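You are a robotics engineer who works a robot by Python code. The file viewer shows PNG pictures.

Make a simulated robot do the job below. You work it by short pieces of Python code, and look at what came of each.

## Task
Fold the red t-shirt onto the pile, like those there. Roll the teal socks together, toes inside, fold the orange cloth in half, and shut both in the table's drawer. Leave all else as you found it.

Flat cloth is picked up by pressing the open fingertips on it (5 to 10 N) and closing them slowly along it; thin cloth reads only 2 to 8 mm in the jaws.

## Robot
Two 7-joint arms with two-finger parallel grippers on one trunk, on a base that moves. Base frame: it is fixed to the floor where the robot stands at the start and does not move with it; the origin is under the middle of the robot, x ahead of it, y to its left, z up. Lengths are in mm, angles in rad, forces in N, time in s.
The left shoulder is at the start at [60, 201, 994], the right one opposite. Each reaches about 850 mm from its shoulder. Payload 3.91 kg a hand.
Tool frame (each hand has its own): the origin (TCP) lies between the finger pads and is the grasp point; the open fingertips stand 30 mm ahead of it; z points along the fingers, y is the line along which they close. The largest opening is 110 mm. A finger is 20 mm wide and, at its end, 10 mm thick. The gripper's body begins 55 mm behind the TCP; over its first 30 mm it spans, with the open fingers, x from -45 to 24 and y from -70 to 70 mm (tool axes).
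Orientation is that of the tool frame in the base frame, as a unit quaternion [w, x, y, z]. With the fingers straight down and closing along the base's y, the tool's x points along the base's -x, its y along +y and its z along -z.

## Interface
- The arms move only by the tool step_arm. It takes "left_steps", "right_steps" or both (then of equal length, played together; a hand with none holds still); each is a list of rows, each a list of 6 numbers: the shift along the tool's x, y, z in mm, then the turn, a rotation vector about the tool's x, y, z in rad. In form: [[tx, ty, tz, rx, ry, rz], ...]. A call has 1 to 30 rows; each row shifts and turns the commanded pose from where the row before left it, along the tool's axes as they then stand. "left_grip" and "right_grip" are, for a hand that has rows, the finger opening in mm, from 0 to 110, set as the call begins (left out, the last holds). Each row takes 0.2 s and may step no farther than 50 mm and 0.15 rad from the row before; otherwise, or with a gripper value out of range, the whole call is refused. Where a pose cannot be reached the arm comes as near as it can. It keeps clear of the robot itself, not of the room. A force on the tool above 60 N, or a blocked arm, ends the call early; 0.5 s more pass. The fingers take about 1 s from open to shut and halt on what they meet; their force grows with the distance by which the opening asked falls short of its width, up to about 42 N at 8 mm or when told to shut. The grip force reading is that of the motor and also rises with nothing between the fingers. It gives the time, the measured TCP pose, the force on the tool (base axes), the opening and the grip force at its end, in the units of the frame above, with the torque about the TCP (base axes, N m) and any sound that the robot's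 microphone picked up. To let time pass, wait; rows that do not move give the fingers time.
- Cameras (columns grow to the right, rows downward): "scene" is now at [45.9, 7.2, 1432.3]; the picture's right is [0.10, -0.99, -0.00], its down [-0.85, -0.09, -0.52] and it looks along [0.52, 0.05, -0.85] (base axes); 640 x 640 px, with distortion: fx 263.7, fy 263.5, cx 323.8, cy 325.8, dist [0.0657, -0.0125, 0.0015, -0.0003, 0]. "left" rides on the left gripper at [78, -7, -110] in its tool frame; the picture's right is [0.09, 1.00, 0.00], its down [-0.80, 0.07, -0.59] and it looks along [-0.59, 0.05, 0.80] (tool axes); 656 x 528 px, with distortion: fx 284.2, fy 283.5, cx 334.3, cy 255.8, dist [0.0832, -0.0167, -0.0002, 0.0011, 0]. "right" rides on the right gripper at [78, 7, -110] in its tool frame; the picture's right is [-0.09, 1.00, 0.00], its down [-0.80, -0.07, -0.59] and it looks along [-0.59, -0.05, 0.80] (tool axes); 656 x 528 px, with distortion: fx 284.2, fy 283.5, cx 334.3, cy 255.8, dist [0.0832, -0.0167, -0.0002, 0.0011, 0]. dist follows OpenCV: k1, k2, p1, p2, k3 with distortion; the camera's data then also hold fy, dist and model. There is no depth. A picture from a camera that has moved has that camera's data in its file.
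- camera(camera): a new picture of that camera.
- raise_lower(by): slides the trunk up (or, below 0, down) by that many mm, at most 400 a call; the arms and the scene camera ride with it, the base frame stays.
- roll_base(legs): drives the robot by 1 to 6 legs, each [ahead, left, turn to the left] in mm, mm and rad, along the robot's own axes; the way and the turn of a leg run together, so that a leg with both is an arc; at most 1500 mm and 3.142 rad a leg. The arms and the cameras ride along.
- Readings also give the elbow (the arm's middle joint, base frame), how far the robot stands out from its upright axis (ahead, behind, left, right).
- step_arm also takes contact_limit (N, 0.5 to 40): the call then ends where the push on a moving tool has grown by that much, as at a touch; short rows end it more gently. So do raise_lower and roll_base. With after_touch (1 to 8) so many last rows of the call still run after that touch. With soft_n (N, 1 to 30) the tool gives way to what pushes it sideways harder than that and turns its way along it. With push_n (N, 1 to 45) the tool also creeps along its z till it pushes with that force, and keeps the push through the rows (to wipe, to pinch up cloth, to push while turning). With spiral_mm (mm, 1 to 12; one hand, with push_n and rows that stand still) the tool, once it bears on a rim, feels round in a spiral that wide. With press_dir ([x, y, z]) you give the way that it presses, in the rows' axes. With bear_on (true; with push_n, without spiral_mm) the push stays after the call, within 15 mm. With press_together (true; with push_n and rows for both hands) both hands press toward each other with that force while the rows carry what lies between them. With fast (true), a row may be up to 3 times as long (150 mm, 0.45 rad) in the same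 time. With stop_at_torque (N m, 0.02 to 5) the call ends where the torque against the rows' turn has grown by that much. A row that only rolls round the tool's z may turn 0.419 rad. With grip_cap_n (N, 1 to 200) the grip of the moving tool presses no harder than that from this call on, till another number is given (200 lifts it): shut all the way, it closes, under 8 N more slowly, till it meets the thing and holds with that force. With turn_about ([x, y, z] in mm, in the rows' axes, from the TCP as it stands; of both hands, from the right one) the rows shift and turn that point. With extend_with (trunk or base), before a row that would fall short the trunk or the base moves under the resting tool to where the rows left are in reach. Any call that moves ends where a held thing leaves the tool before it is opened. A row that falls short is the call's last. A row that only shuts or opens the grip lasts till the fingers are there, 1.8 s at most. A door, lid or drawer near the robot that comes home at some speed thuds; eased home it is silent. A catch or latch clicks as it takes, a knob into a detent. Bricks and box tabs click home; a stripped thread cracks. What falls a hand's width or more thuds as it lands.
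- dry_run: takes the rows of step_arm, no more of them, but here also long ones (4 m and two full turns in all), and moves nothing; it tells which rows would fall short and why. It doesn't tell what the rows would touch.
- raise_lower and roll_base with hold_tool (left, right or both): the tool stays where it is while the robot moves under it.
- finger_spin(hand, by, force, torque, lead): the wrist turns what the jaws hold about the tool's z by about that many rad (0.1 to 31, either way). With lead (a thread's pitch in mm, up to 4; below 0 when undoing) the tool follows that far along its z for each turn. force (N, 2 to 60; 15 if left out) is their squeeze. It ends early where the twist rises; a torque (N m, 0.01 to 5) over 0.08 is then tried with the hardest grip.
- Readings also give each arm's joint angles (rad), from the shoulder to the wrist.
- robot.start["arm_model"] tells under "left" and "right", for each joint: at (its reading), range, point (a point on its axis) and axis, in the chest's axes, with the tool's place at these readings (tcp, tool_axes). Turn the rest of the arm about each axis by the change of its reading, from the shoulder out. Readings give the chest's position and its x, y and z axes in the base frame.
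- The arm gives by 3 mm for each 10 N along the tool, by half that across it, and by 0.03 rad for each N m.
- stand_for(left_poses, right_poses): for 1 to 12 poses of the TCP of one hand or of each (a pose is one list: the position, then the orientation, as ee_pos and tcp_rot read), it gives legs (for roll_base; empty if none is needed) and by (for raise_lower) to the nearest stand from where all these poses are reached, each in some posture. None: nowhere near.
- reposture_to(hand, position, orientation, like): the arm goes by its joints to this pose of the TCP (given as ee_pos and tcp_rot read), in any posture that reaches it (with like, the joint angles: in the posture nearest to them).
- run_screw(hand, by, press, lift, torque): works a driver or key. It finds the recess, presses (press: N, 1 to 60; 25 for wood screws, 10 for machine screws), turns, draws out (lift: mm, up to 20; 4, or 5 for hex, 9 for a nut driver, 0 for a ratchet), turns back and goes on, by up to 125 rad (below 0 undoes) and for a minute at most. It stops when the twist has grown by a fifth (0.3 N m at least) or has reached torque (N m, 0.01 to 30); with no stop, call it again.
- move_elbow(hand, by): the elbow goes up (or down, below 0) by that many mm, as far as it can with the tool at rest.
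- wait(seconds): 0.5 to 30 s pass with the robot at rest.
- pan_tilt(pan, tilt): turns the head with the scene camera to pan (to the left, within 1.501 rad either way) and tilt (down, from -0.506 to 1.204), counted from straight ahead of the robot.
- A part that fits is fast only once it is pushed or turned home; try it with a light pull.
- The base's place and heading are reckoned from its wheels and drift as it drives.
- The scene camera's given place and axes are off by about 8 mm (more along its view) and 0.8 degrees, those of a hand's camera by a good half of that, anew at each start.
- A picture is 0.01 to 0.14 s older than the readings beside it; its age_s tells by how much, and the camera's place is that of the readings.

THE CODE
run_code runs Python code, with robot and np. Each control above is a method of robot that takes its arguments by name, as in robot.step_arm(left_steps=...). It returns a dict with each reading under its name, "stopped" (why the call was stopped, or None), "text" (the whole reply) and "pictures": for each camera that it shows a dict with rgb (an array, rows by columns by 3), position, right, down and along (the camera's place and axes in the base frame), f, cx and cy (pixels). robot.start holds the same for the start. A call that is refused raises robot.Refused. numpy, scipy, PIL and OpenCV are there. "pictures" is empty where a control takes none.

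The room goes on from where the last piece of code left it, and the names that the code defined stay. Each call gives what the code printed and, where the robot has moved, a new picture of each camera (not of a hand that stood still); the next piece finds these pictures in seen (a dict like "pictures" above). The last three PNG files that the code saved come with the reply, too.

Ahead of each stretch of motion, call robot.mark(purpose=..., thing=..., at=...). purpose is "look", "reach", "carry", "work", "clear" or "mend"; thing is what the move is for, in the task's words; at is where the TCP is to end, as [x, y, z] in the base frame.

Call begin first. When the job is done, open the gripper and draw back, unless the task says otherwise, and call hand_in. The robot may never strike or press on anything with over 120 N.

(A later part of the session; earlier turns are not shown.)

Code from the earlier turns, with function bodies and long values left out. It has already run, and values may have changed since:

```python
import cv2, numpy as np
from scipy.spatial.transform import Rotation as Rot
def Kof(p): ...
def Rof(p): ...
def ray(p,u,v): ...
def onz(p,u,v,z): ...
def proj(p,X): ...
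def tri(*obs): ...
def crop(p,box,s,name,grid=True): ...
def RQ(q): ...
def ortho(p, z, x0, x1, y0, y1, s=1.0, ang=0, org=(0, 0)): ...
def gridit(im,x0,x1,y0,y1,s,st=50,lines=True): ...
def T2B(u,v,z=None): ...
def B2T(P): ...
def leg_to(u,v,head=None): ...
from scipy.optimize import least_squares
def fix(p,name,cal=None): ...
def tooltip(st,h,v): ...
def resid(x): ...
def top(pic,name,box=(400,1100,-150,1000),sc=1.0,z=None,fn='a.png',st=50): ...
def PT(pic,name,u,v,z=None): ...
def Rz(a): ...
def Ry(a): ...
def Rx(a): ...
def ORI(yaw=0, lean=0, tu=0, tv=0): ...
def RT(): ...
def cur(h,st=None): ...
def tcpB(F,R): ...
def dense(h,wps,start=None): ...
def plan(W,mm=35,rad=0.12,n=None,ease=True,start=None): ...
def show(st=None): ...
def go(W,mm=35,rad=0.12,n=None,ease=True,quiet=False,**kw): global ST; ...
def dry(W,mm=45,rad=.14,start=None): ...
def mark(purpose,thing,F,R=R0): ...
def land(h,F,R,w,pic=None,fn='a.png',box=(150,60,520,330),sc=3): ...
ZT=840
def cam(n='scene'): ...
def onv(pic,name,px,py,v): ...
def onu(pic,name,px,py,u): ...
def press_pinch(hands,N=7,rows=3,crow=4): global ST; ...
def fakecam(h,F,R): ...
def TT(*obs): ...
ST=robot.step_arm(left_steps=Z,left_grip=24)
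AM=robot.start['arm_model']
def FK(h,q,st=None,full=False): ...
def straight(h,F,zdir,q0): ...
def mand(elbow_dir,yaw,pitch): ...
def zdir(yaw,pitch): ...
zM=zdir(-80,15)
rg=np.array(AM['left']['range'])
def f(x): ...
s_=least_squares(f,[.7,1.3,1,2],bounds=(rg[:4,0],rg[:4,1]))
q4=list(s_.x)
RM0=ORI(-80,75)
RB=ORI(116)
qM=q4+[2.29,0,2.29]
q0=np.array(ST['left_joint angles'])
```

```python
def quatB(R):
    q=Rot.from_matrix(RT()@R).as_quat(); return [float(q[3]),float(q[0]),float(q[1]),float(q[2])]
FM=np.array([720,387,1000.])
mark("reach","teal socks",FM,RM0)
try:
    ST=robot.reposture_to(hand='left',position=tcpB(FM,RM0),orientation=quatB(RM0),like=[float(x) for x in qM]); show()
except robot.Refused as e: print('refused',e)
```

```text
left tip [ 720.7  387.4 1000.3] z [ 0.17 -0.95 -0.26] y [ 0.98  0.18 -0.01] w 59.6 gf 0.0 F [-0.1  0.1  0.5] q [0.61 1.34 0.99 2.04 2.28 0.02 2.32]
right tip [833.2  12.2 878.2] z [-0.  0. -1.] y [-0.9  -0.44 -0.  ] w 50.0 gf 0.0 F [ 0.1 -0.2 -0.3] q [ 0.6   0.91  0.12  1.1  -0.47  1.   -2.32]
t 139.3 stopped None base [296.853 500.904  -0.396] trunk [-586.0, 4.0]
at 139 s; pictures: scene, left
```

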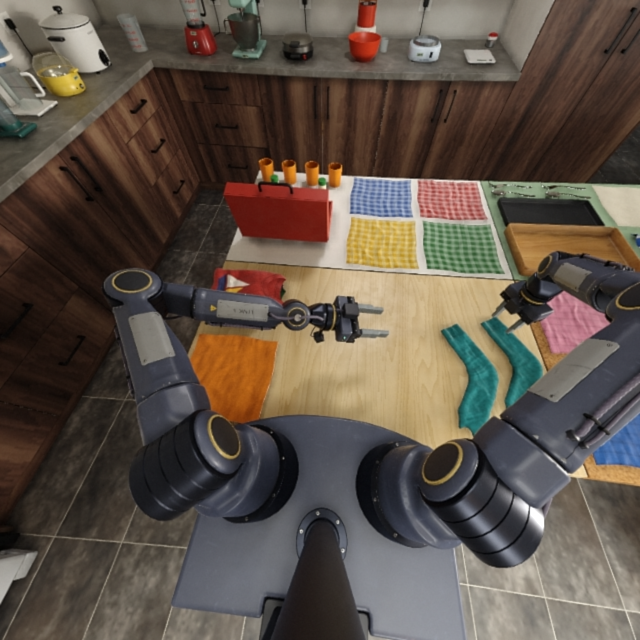

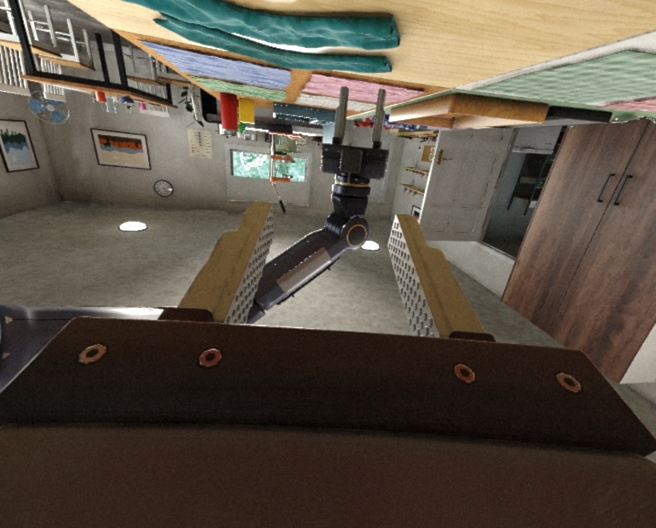

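```python
print(robot.dry_run(left_steps=[[0,0,0,0,0,0.4]]*27)['text'])
mark("work","teal socks",(835,12,844),RB)
go({'right':[((835,12,848),RB)]},n=3,quiet=True)
press_pinch(('right',),rows=4)
crop(cam('right'),(220,80,560,330),3,'b.png')
```

```text
left hand would fall short: row 27 (row 27: joint 5, 7 at its end (1 is at the shoulder); short by 1.0 mm and 0.332 rad; another posture of the arm reaches the last pose; with extend_with the robot looks for a place from which the rows are in reach)
left tip [ 720.2  387.6 1000.2] z [ 0.17 -0.95 -0.26] y [0.98 0.18 0.  ] w 59.6 gf 0.1 F [-0.1 -0.4  0.6] q [0.61 1.35 0.99 2.04 2.28 0.02 2.32]
right tip [835.6  11.8 842.5] z [ 0.   -0.01 -1.  ] y [-0.9  -0.44  0.  ] w 50.0 gf 0.1 F [-1.5  0.2  7.9] q [ 0.61  0.98  0.11  1.08 -0.49  0.94 -2.31]
t 141.4 stopped None base [296.853 500.904  -0.396] trunk [-586.0, 4.0]
["right joints allow a turn about the tool's z of: [5.934, -0.873]"]
left tip [ 720.4  387.6 1000.4] z [ 0.17 -0.95 -0.26] y [0.98 0.18 0.  ] w 59.6 gf 0.1 F [-0.1 -0.2  0.4] q [0.61 1.34 0.99 2.04 2.28 0.02 2.32]
right tip [837.   12.3 842.5] z [ 0.  0. -1.] y [-0.9  -0.44 -0.  ] w 4.4 gf 9.0 F [-0.1 -0.4  7. ] q [ 0.61  0.98  0.11  1.08 -0.48  0.94 -2.32]
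t 145.6 stopped None base [296.853 500.904  -0.396] trunk [-586.0, 4.0]
["right joints allow a turn about the tool's z of: [5.934, -0.873]"]
at 146 s; pictures: scene, right, b.png
```

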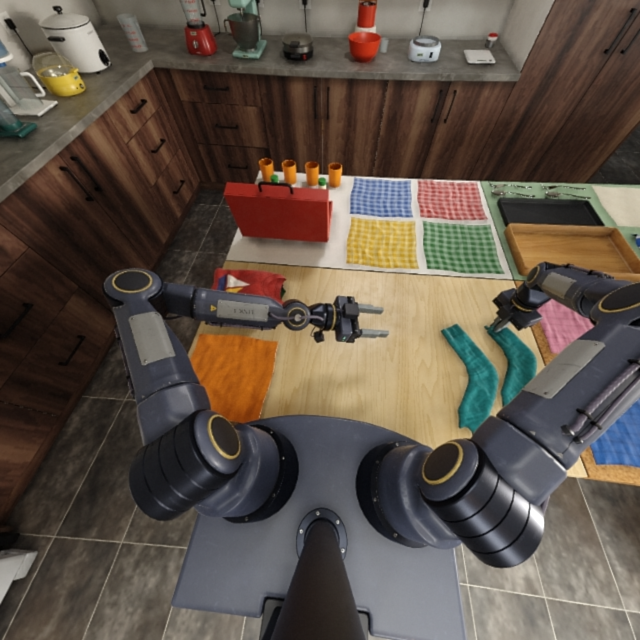

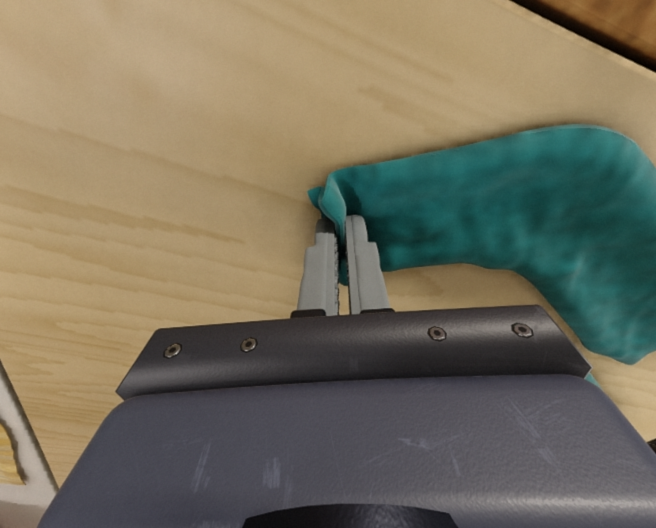

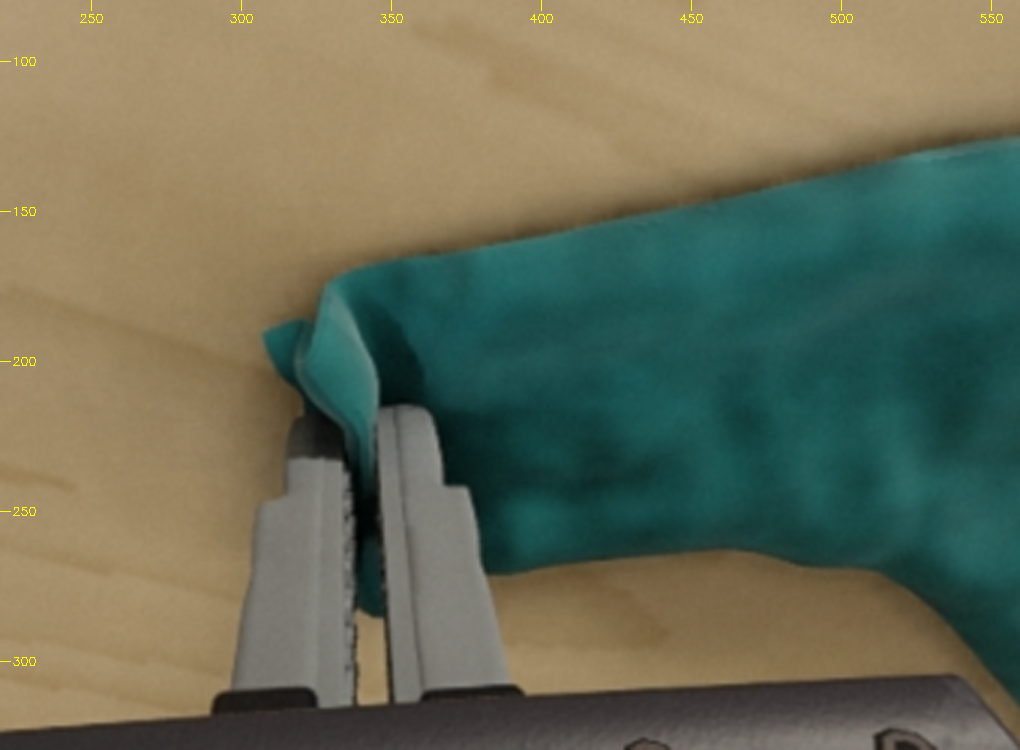

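```python
mark("carry","teal socks",(770,128,847),RB)
go({'right':[((822,30,900),RB),((775,95,925),RB),((758,122,885),RB),((770,128,850),RB)]},mm=26,left_grip=None,right_grip=0,grip_cap_n=20) if False else go({'right':[((822,30,900),RB),((775,95,925),RB),((758,122,885),RB),((770,128,850),RB)]},mm=26,right_grip=0,grip_cap_n=20)
sp=cam(); top(sp,'scene',(470,900,-130,230),2.2,z=846,fn='a.png',st=25); crop(cam('right'),(180,60,656,340),2.5,'b.png')
```

```text
left tip [ 720.1  387.7 1000.4] z [ 0.17 -0.95 -0.26] y [0.98 0.18 0.  ] w 59.6 gf 0.0 F [-0.1  0.1  0.3] q [0.61 1.34 0.99 2.04 2.28 0.02 2.32]
right tip [767.6 127.6 847. ] z [-0.01 -0.   -1.  ] y [-0.9  -0.44  0.01] w 4.1 gf 19.5 F [-0.7 -0.2  3.6] q [ 0.45  0.78  0.04  1.63 -0.59  0.67 -1.99]
t 148.3 stopped None base [296.853 500.904  -0.396] trunk [-584.0, 6.0]
["right joints allow a turn about the tool's z of: [6.283, -1.222]"]
at 148 s; pictures: scene, right, a.png, b.png
```

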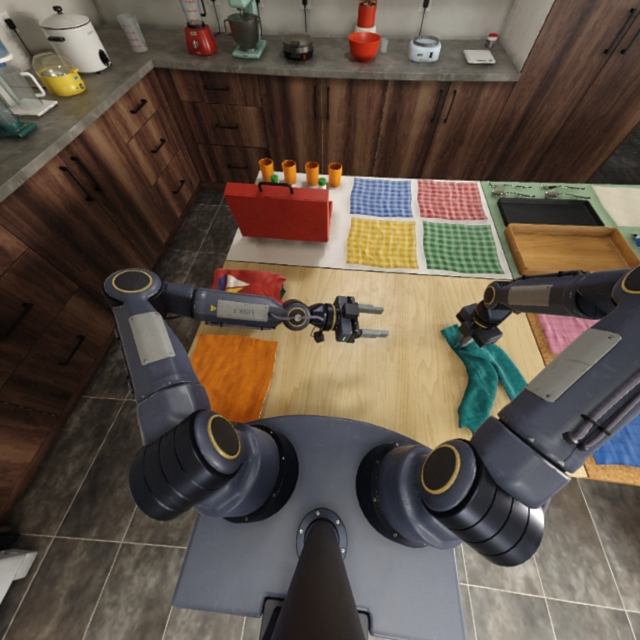

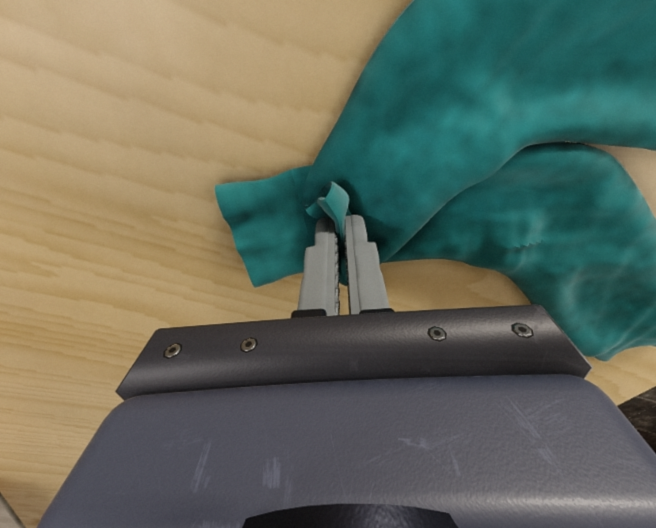

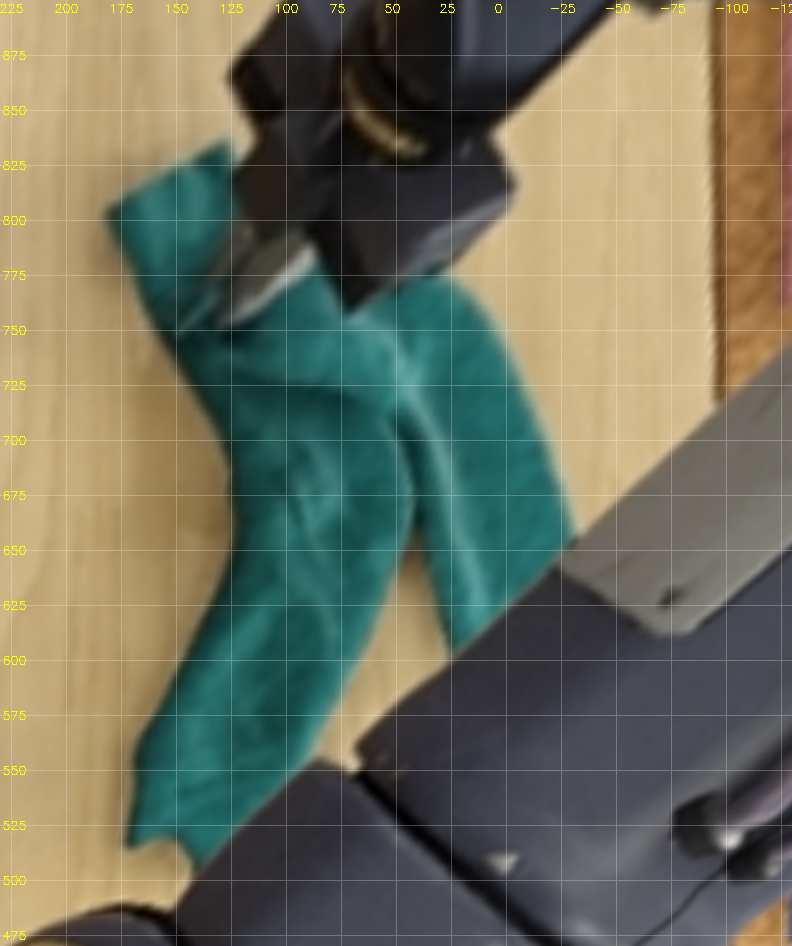

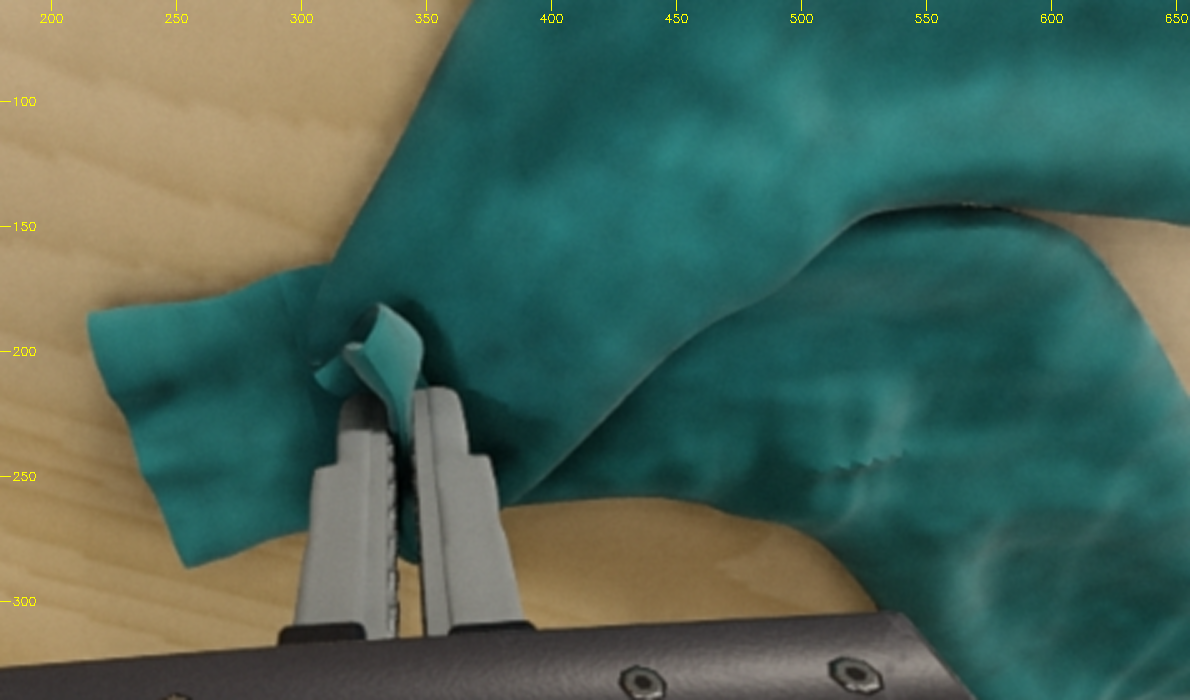

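```python
RB2=ORI(108)
mark("mend","teal socks",(590,100,1135),RB2)
W={'right':[((750,115,920),RB),((690,90,1040),ORI(112)),((590,100,1135),RB2)]}
dry(W)
go(W,mm=32)
sp=cam(); crop(sp,(400,250,640,470),4,'a.png'); crop(cam('left'),(120,0,460,260),3,'b.png')
```

```text
9 every row is in reach
left tip [ 720.6  387.6 1000.3] z [ 0.17 -0.95 -0.26] y [ 0.98  0.18 -0.  ] w 59.6 gf 0.0 F [-0.1 -0.   0.4] q [0.61 1.35 0.99 2.04 2.28 0.01 2.32]
right tip [ 589.4  100.1 1134.2] z [-0. -0. -1.] y [-0.95 -0.31  0.  ] w 4.1 gf 19.5 F [ 0.2 -0.5 -0.6] q [ 0.56 -0.17  0.1   1.89 -0.31  1.27 -2.28]
t 151.7 stopped None base [296.853 500.904  -0.396] trunk [-584.0, 6.0]
["right joints allow a turn about the tool's z of: [5.411, -0.698]"]
at 153 s; pictures: scene, right, a.png, b.png
```

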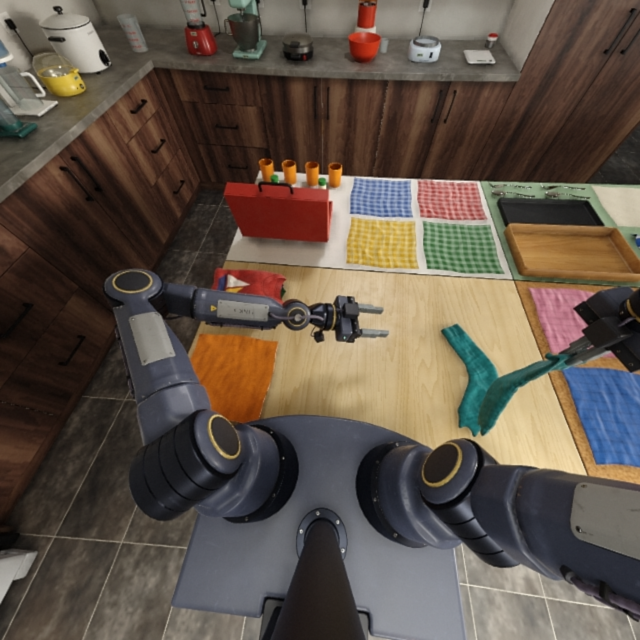

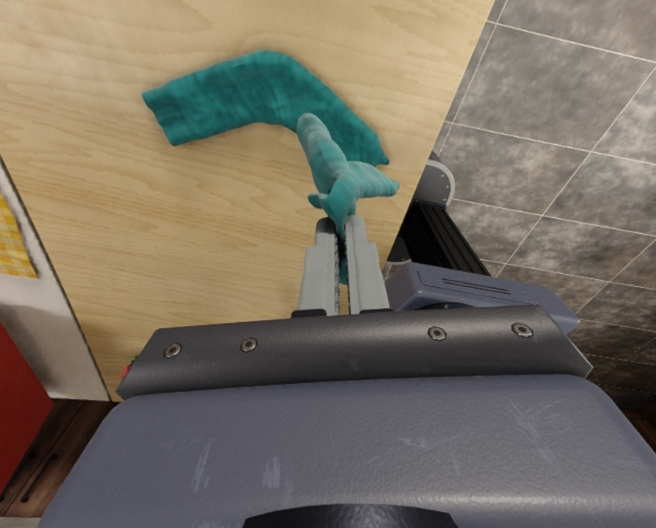

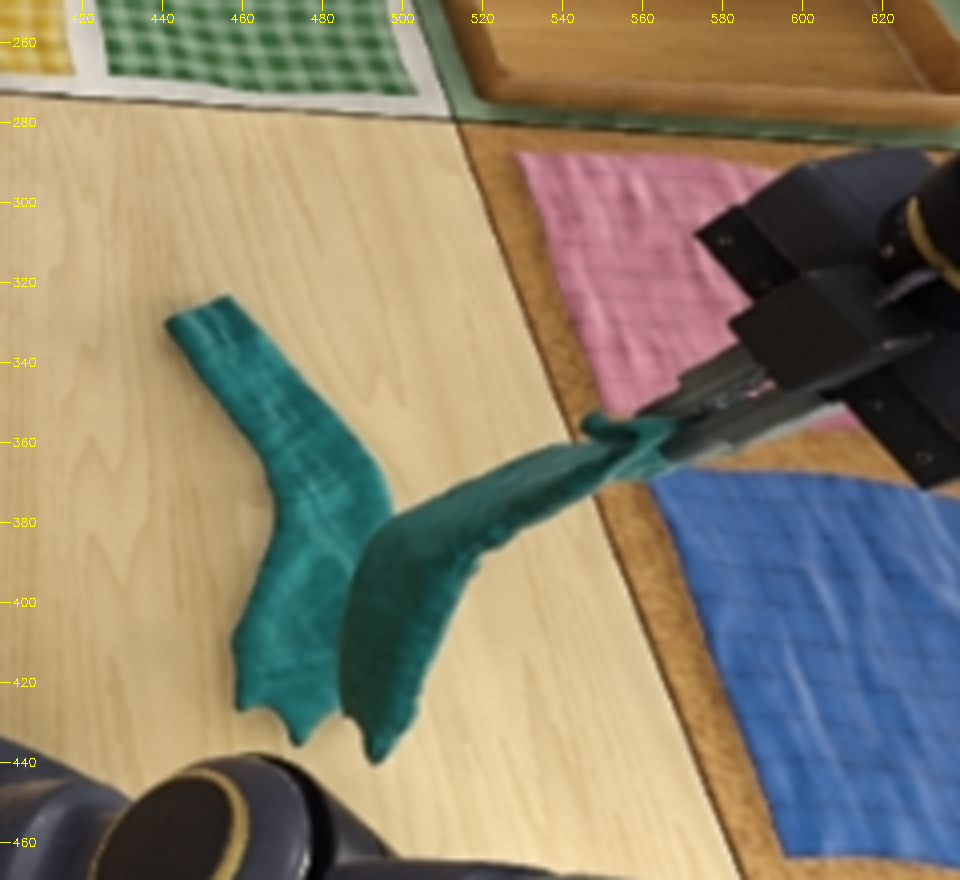

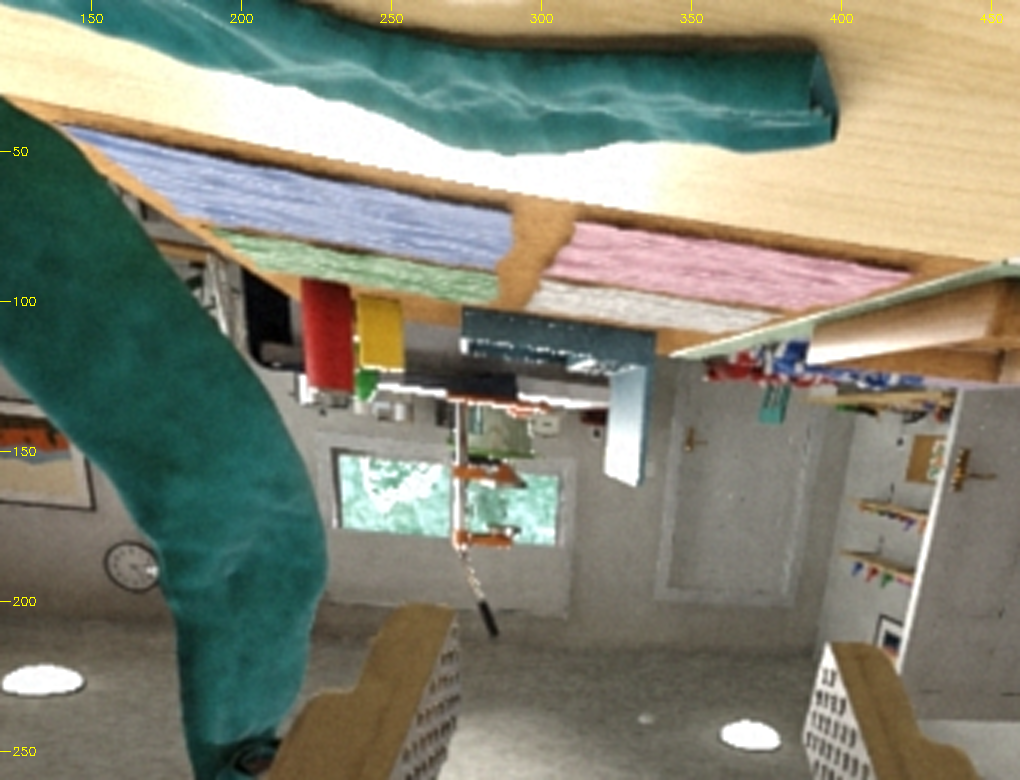

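```python
sp,rp=seen['scene'],seen['right']; lp=cam('left')
crop(rp,(270,90,430,240),6,'a.png'); crop(lp,(0,0,330,300),3,'b.png')
print('toe',TT((sp,'scene',493,440),(rp,'right',399,187)))
```

```text
toe (array([488.2, 139.8, 917. ]), [9.5, 9.5])
at 155 s; pictures: a.png, b.png
```

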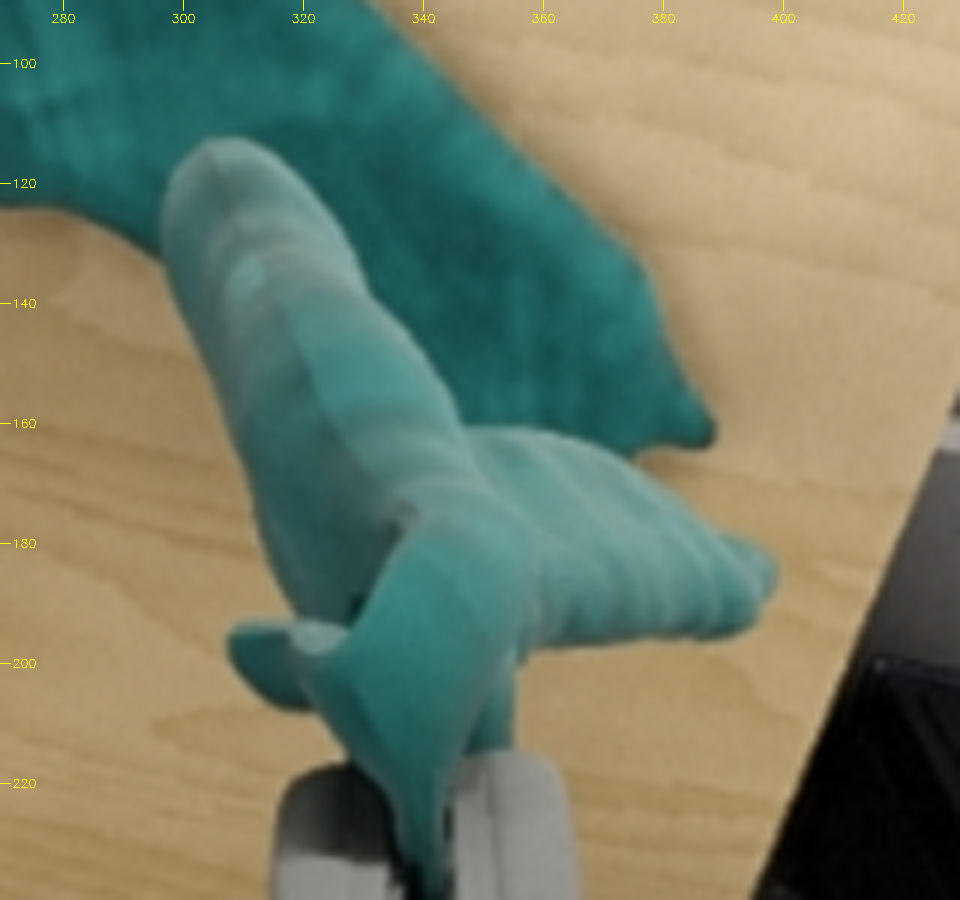

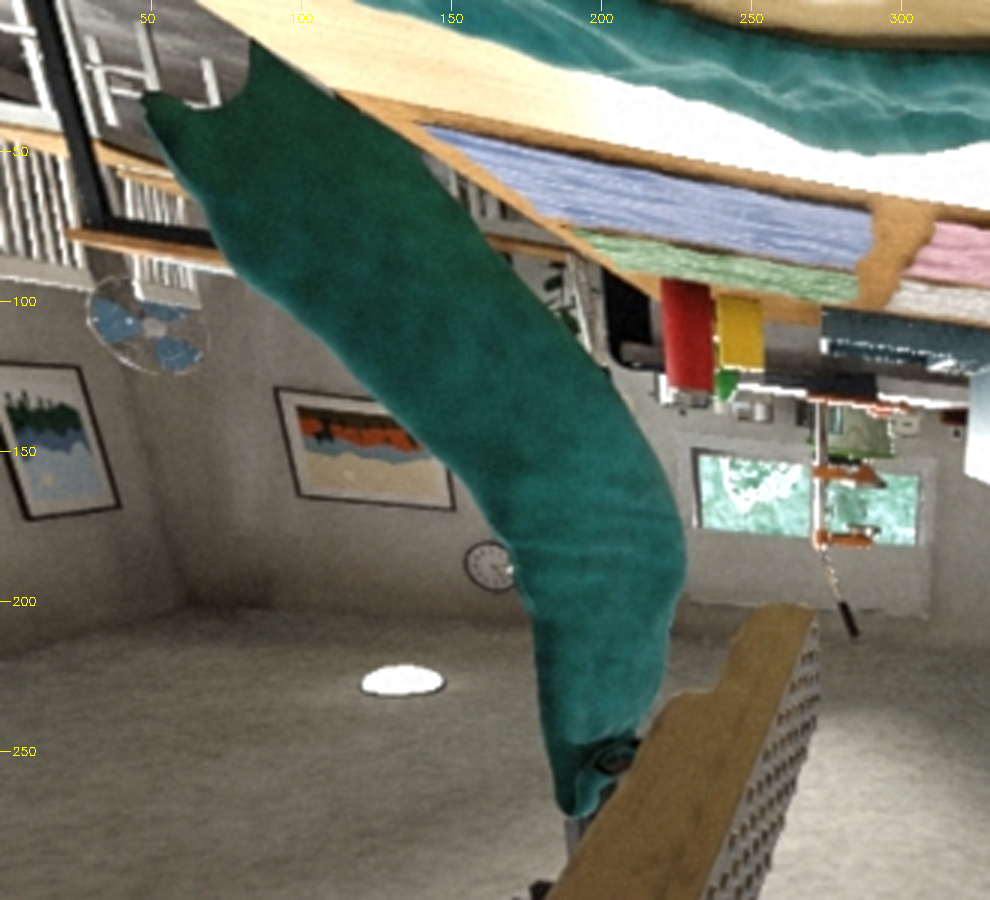

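```python
for n,a,b in(('s1-l1',(493,440),(84,12)),('s1-l2',(493,440),(47,30)),('s2-l1',(484.5,427),(84,12)),('s2-l2',(484.5,427),(47,30)),('heel',(492,385),(229,185))):
    print(n,TT((sp,'scene',*a),(lp,'left',*b)))
print('r-l2',TT((rp,'right',399,185),(lp,'left',47,30)),'r-l1',TT((rp,'right',399,185),(lp,'left',84,12)),'heel',TT((rp,'right',303,114),(lp,'left',229,185)))
```

```text
s1-l1 (array([497.6, 100.6, 867.2]), [8.3, 8.3])
s1-l2 (array([483.5, 123.8, 897. ]), [0.9, 0.9])
s2-l1 (array([516.1, 124.6, 876.4]), [0.0, 0.0])
s2-l2 (array([502.2, 145.9, 904.5]), [8.2, 8.2])
heel (array([ 610.5,  152.8, 1008.8]), [33.4, 33.4])
r-l2 (array([493.5, 146.8, 900.7]), [1.0, 1.0]) r-l1 (array([506.3, 144.3, 886.6]), [18.3, 18.3]) heel (array([ 628. ,   62.8, 1036.2]), [1.6, 1.6])
at 155 s; pictures: none, as the robot has not moved
```

```python
mark("carry","teal socks",(758,112,892),RB)
go({'right':[((577,113,1102),RB2),((662,88,1035),RB2),((727,82,955),ORI(112)),((758,112,892),RB)]},mm=24)
sp=cam(); top(sp,'scene',(470,900,-130,230),2.2,z=850,fn='a.png',st=25)
```

```text
left tip [ 720.5  387.4 1000.3] z [ 0.17 -0.95 -0.26] y [ 0.98  0.18 -0.  ] w 59.6 gf 0.2 F [-0.2  0.   0.4] q [0.61 1.34 0.99 2.04 2.28 0.02 2.32]
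right tip [759.3 111.5 891.7] z [ 0.  0. -1.] y [-0.9  -0.44 -0.  ] w 4.1 gf 19.4 F [ 0.2 -0.6 -0.6] q [ 0.47  0.66  0.06  1.66 -0.53  0.74 -2.07]
t 158.5 stopped None base [296.853 500.904  -0.396] trunk [-584.0, 6.0]
["right joints allow a turn about the tool's z of: [6.283, -1.222]"]
at 158 s; pictures: scene, right, a.png
```

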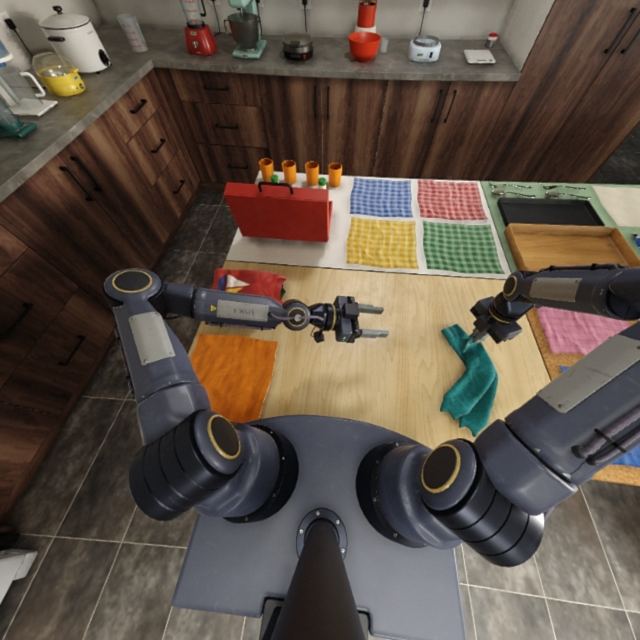

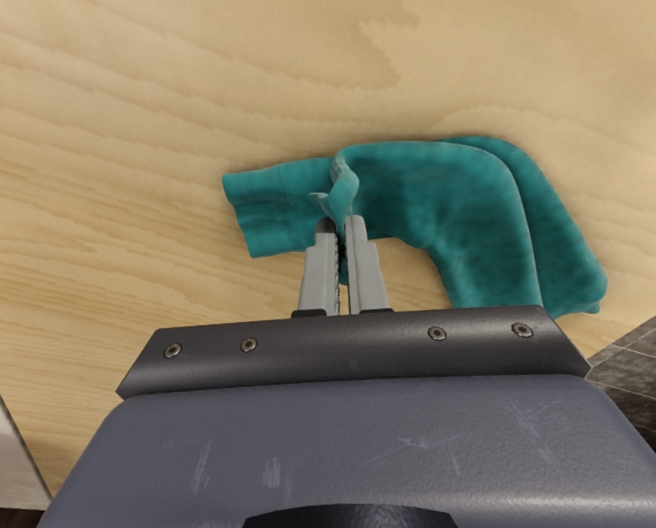

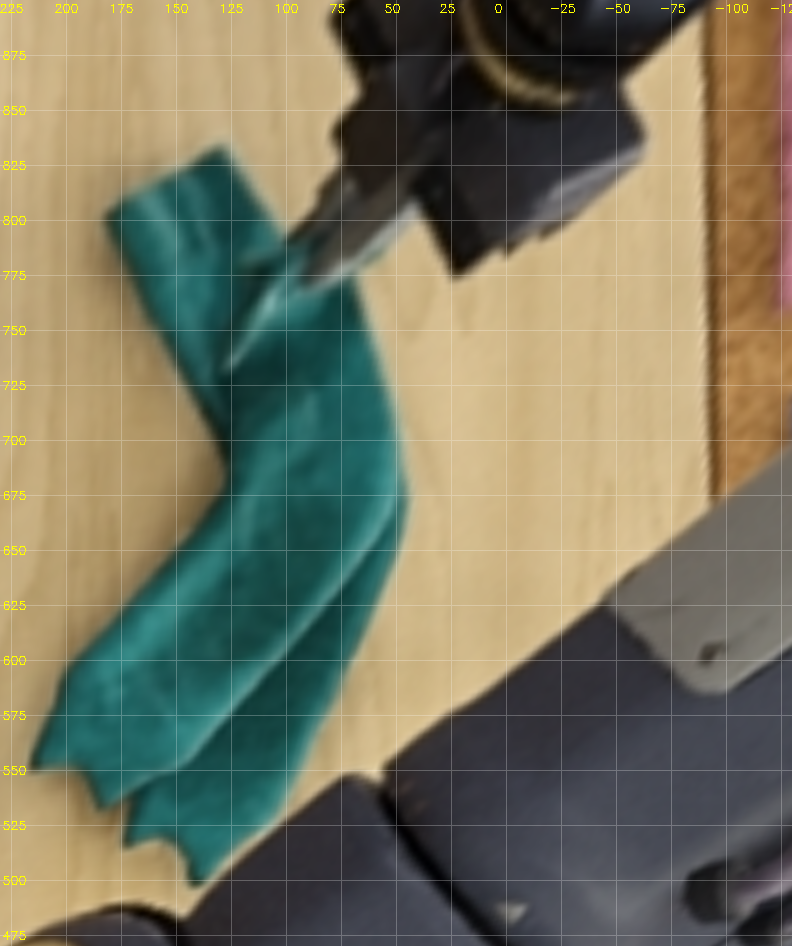

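```python
mark("carry","teal socks",(768,130,847),RB)
go({'right':[((763,128,870),RB),((767,130,847),RB)]},mm=18,quiet=True)
mark("work","teal socks",(790,139,845),RB)
go({'right':[((789,139,846.5),RB)]},n=2,right_grip=52)
sp=cam(); top(sp,'scene',(470,900,-130,230),2.2,z=850,fn='a.png',st=25); crop(cam('right'),(180,60,656,340),2.5,'b.png')
```

```text
left tip [ 720.6  387.7 1000.3] z [ 0.17 -0.95 -0.26] y [ 0.98  0.18 -0.  ] w 59.6 gf 0.0 F [0.  0.  0.2] q [0.61 1.34 0.99 2.04 2.28 0.02 2.32]
right tip [789.3 139.6 846.7] z [-0.01  0.   -1.  ] y [-0.9  -0.44  0.01] w 52.2 gf 0.1 F [ 0.3 -0.3  1.9] q [ 0.4   0.82  0.04  1.56 -0.56  0.7  -1.98]
t 160.6 stopped None base [296.853 500.904  -0.396] trunk [-584.0, 6.0]
["right joints allow a turn about the tool's z of: [6.109, -1.222]"]
at 161 s; pictures: scene, right, a.png, b.png
```

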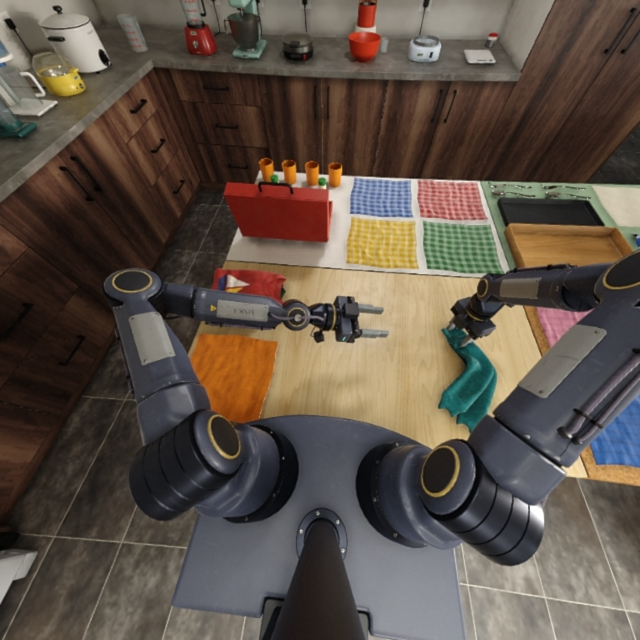

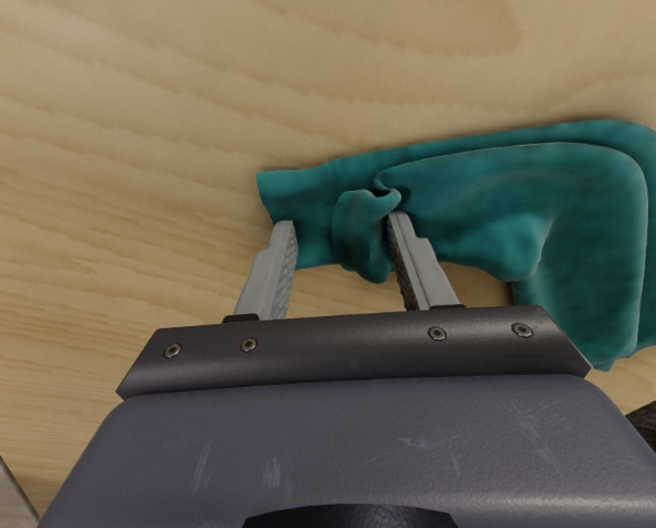

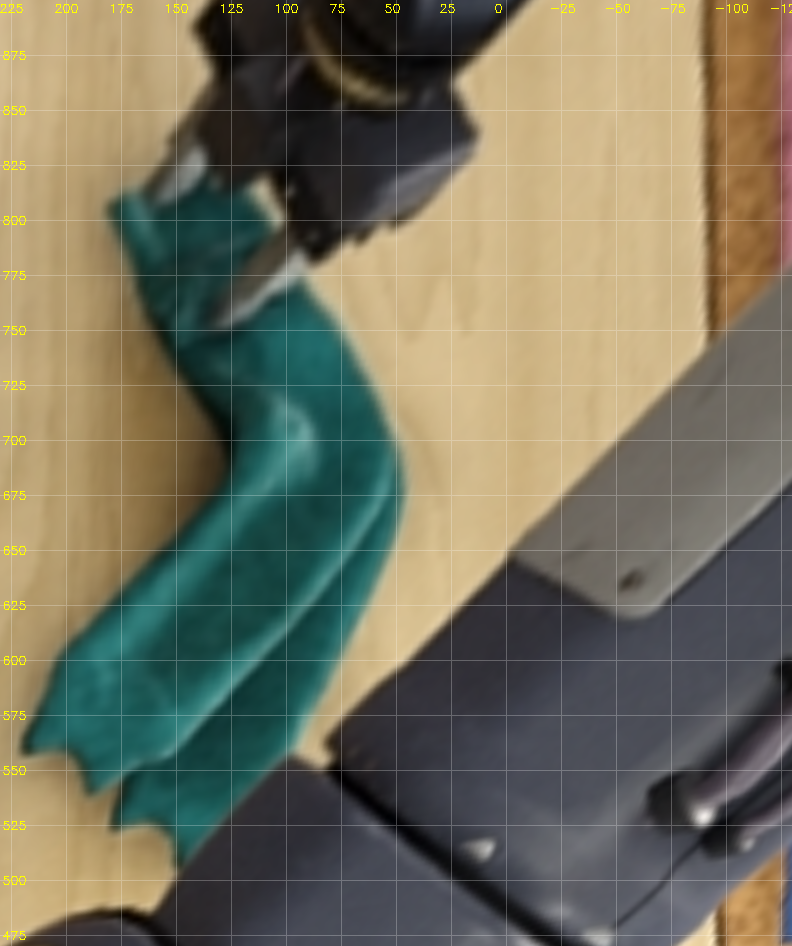

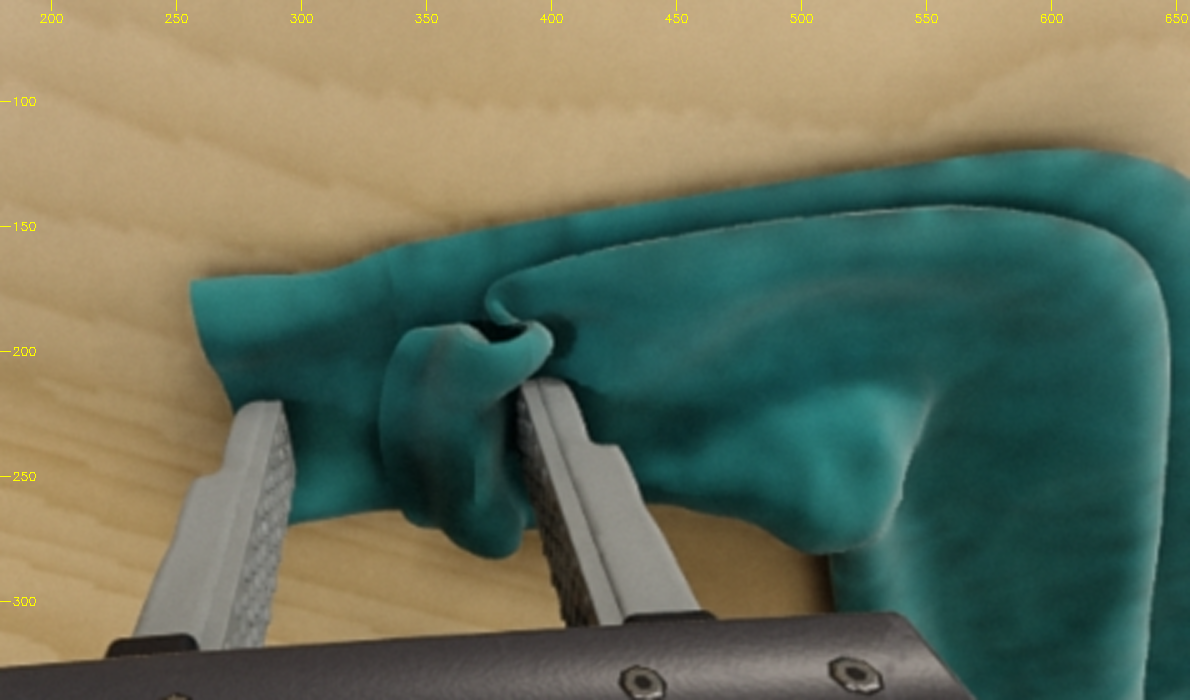

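```python
def tiltx(R,deg): return R@Rx(deg)
Rt=tiltx(RB,-3.7); print(Rt[:,1])
mark("work","teal socks",(789,139,845),Rt)
go({'right':[((789.3,139.6,845.3),Rt)]},n=1,quiet=True)
press_pinch(('right',),N=8,rows=3)
crop(cam('right'),(180,60,656,340),2.5,'b.png')
```

```text
[-0.897 -0.437  0.065]
left tip [ 720.3  387.9 1000.3] z [ 0.17 -0.95 -0.26] y [0.98 0.18 0.  ] w 59.6 gf 0.0 F [-0.3  0.2  0.1] q [0.61 1.35 0.99 2.04 2.28 0.02 2.32]
right tip [789.4 139.4 844.6] z [-0.05 -0.03 -1.  ] y [-0.9  -0.44  0.06] w 52.2 gf 0.0 F [-0.2  0.2  6.8] q [ 0.37  0.85  0.01  1.53 -0.57  0.76 -1.96]
t 161.9 stopped None base [296.853 500.904  -0.396] trunk [-584.0, 6.0]
["right joints allow a turn about the tool's z of: [6.109, -1.222]"]
left tip [ 720.4  387.9 1000.4] z [ 0.17 -0.95 -0.26] y [0.98 0.18 0.  ] w 59.6 gf 0.1 F [-0.1  0.1  0.5] q [0.61 1.35 0.99 2.04 2.28 0.02 2.32]
right tip [788.8 138.6 845.2] z [-0.05 -0.03 -1.  ] y [-0.9  -0.43  0.06] w 7.8 gf 9.8 F [-0.7 -0.4  8.8] q [ 0.37  0.85  0.01  1.52 -0.57  0.76 -1.96]
t 166.3 stopped None base [296.853 500.904  -0.396] trunk [-584.0, 6.0]
["right joints allow a turn about the tool's z of: [6.109, -1.222]"]
at 166 s; pictures: scene, right, b.png
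```

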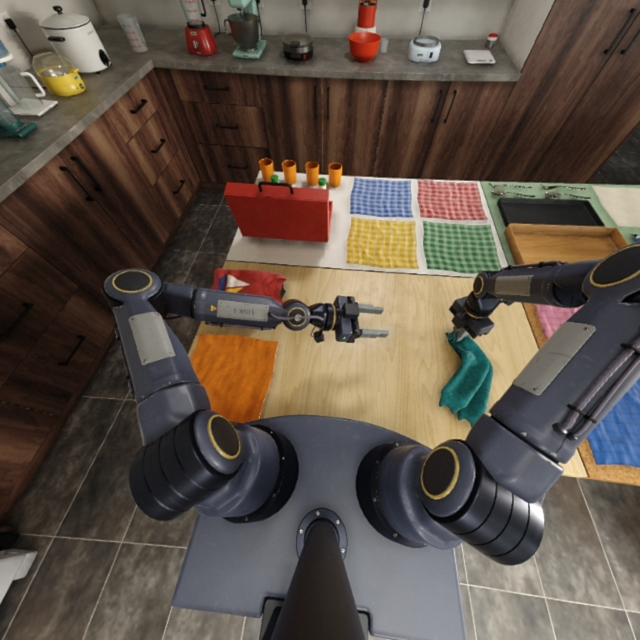

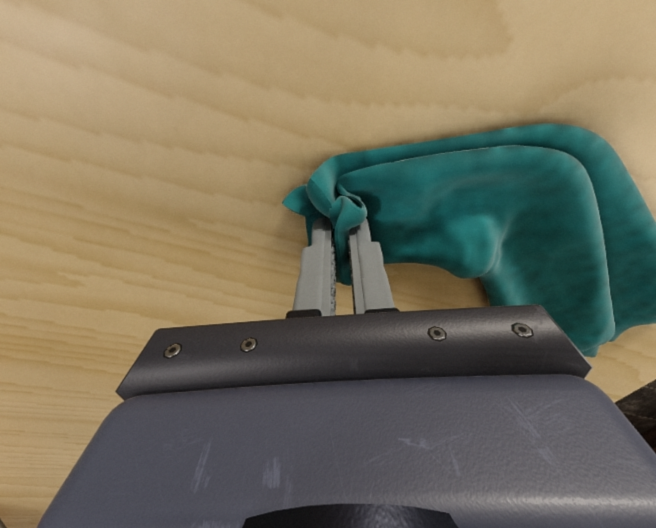

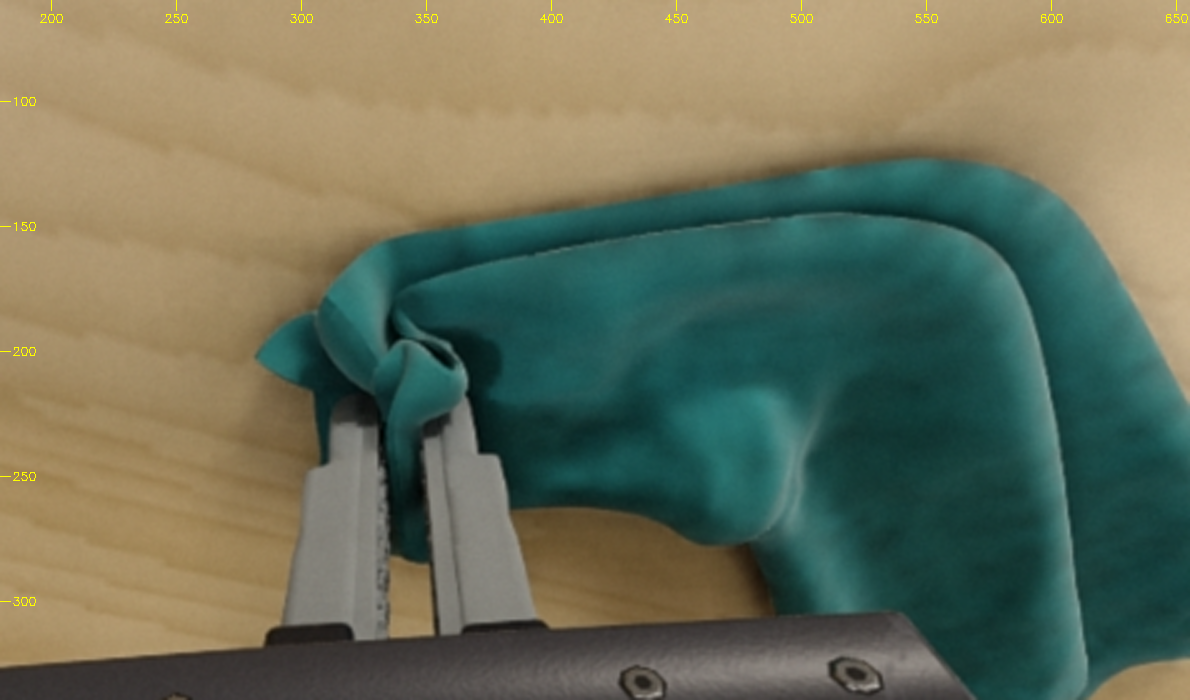

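```python
RH=ORI(70)
mark("carry","teal socks",(735,215,1250),RH)
W={'right':[((775,135,910),RB),((720,140,1060),ORI(105)),((715,170,1190),ORI(85)),((735,215,1250),RH)]}
dry(W)
go(W,mm=30,right_grip=0,grip_cap_n=20)
sp=cam(); crop(sp,(360,190,600,410),4,'a.png'); lp=cam('left')
```

```text
11 every row is in reach
left tip [ 720.6  387.8 1000.2] z [ 0.17 -0.95 -0.26] y [0.98 0.18 0.  ] w 59.6 gf 0.1 F [0.  0.2 0.3] q [0.61 1.35 0.99 2.04 2.28 0.02 2.32]
right tip [ 733.8  214.3 1246.5] z [ 0. -0. -1.] y [-0.94  0.33 -0.  ] w 6.7 gf 21.1 F [ 0.1 -0.2 -0.7] q [ 0.07  0.18  0.2   1.33 -0.39  1.67 -1.13]
t 169.9 stopped None base [296.853 500.904  -0.396] trunk [-584.0, 6.0]
["right joints allow a turn about the tool's z of: [4.189, -1.92]"]
at 171 s; pictures: scene, right, a.png
```

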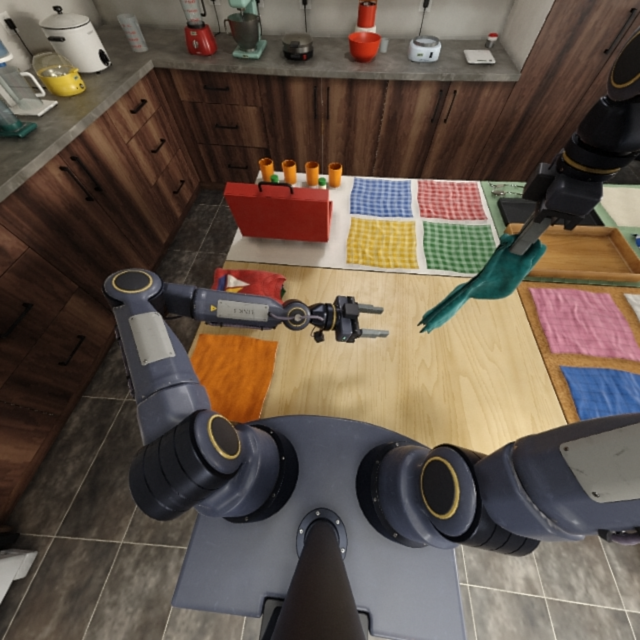

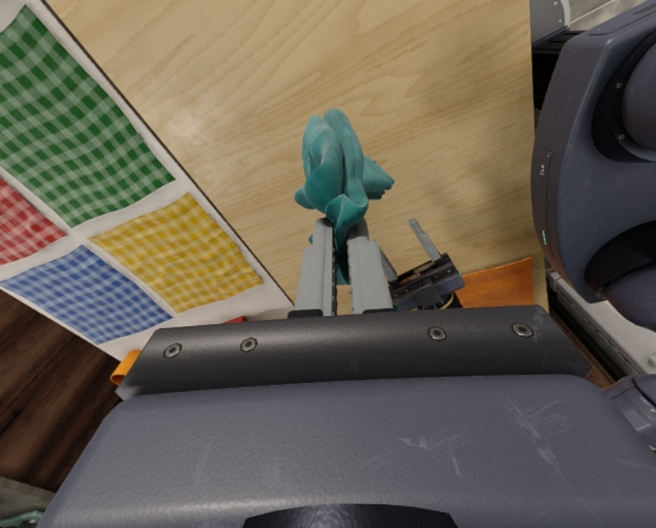

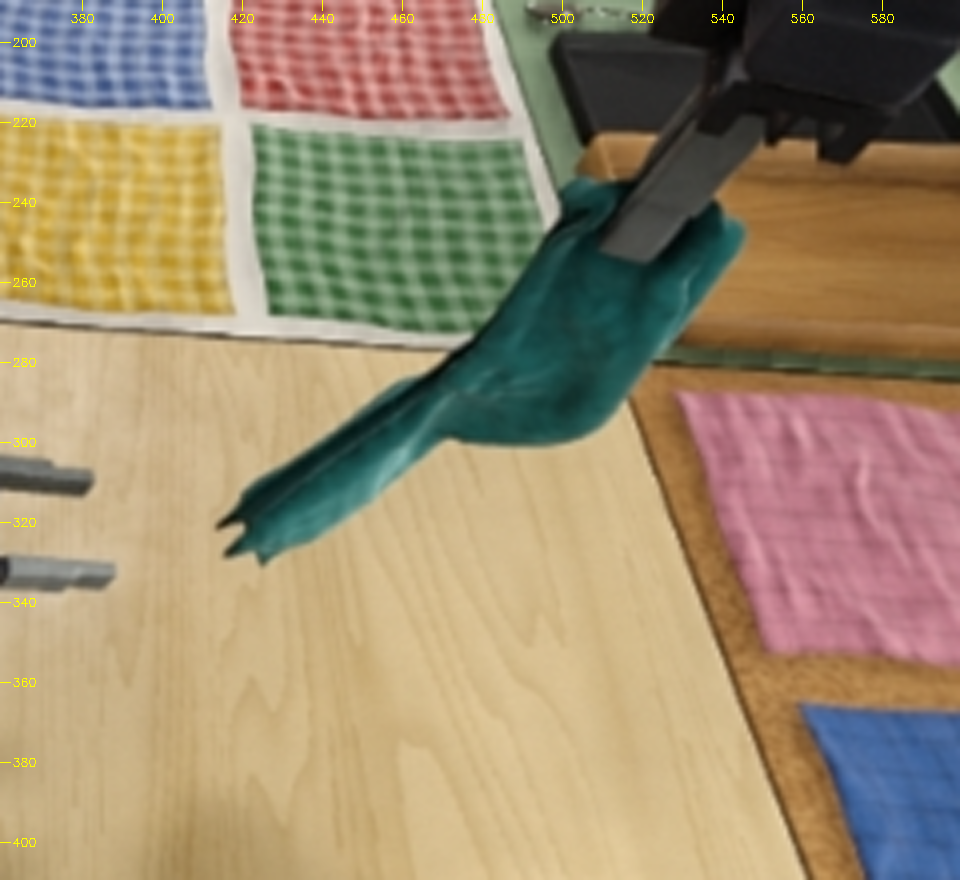

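```python
sp,rp=seen['scene'],seen['right']; lp=cam('left')
crop(lp,(180,40,500,330),3.5,'b.png'); crop(rp,(220,60,460,300),4,'c.png')
```

```text
at 172 s; pictures: b.png, c.png
```

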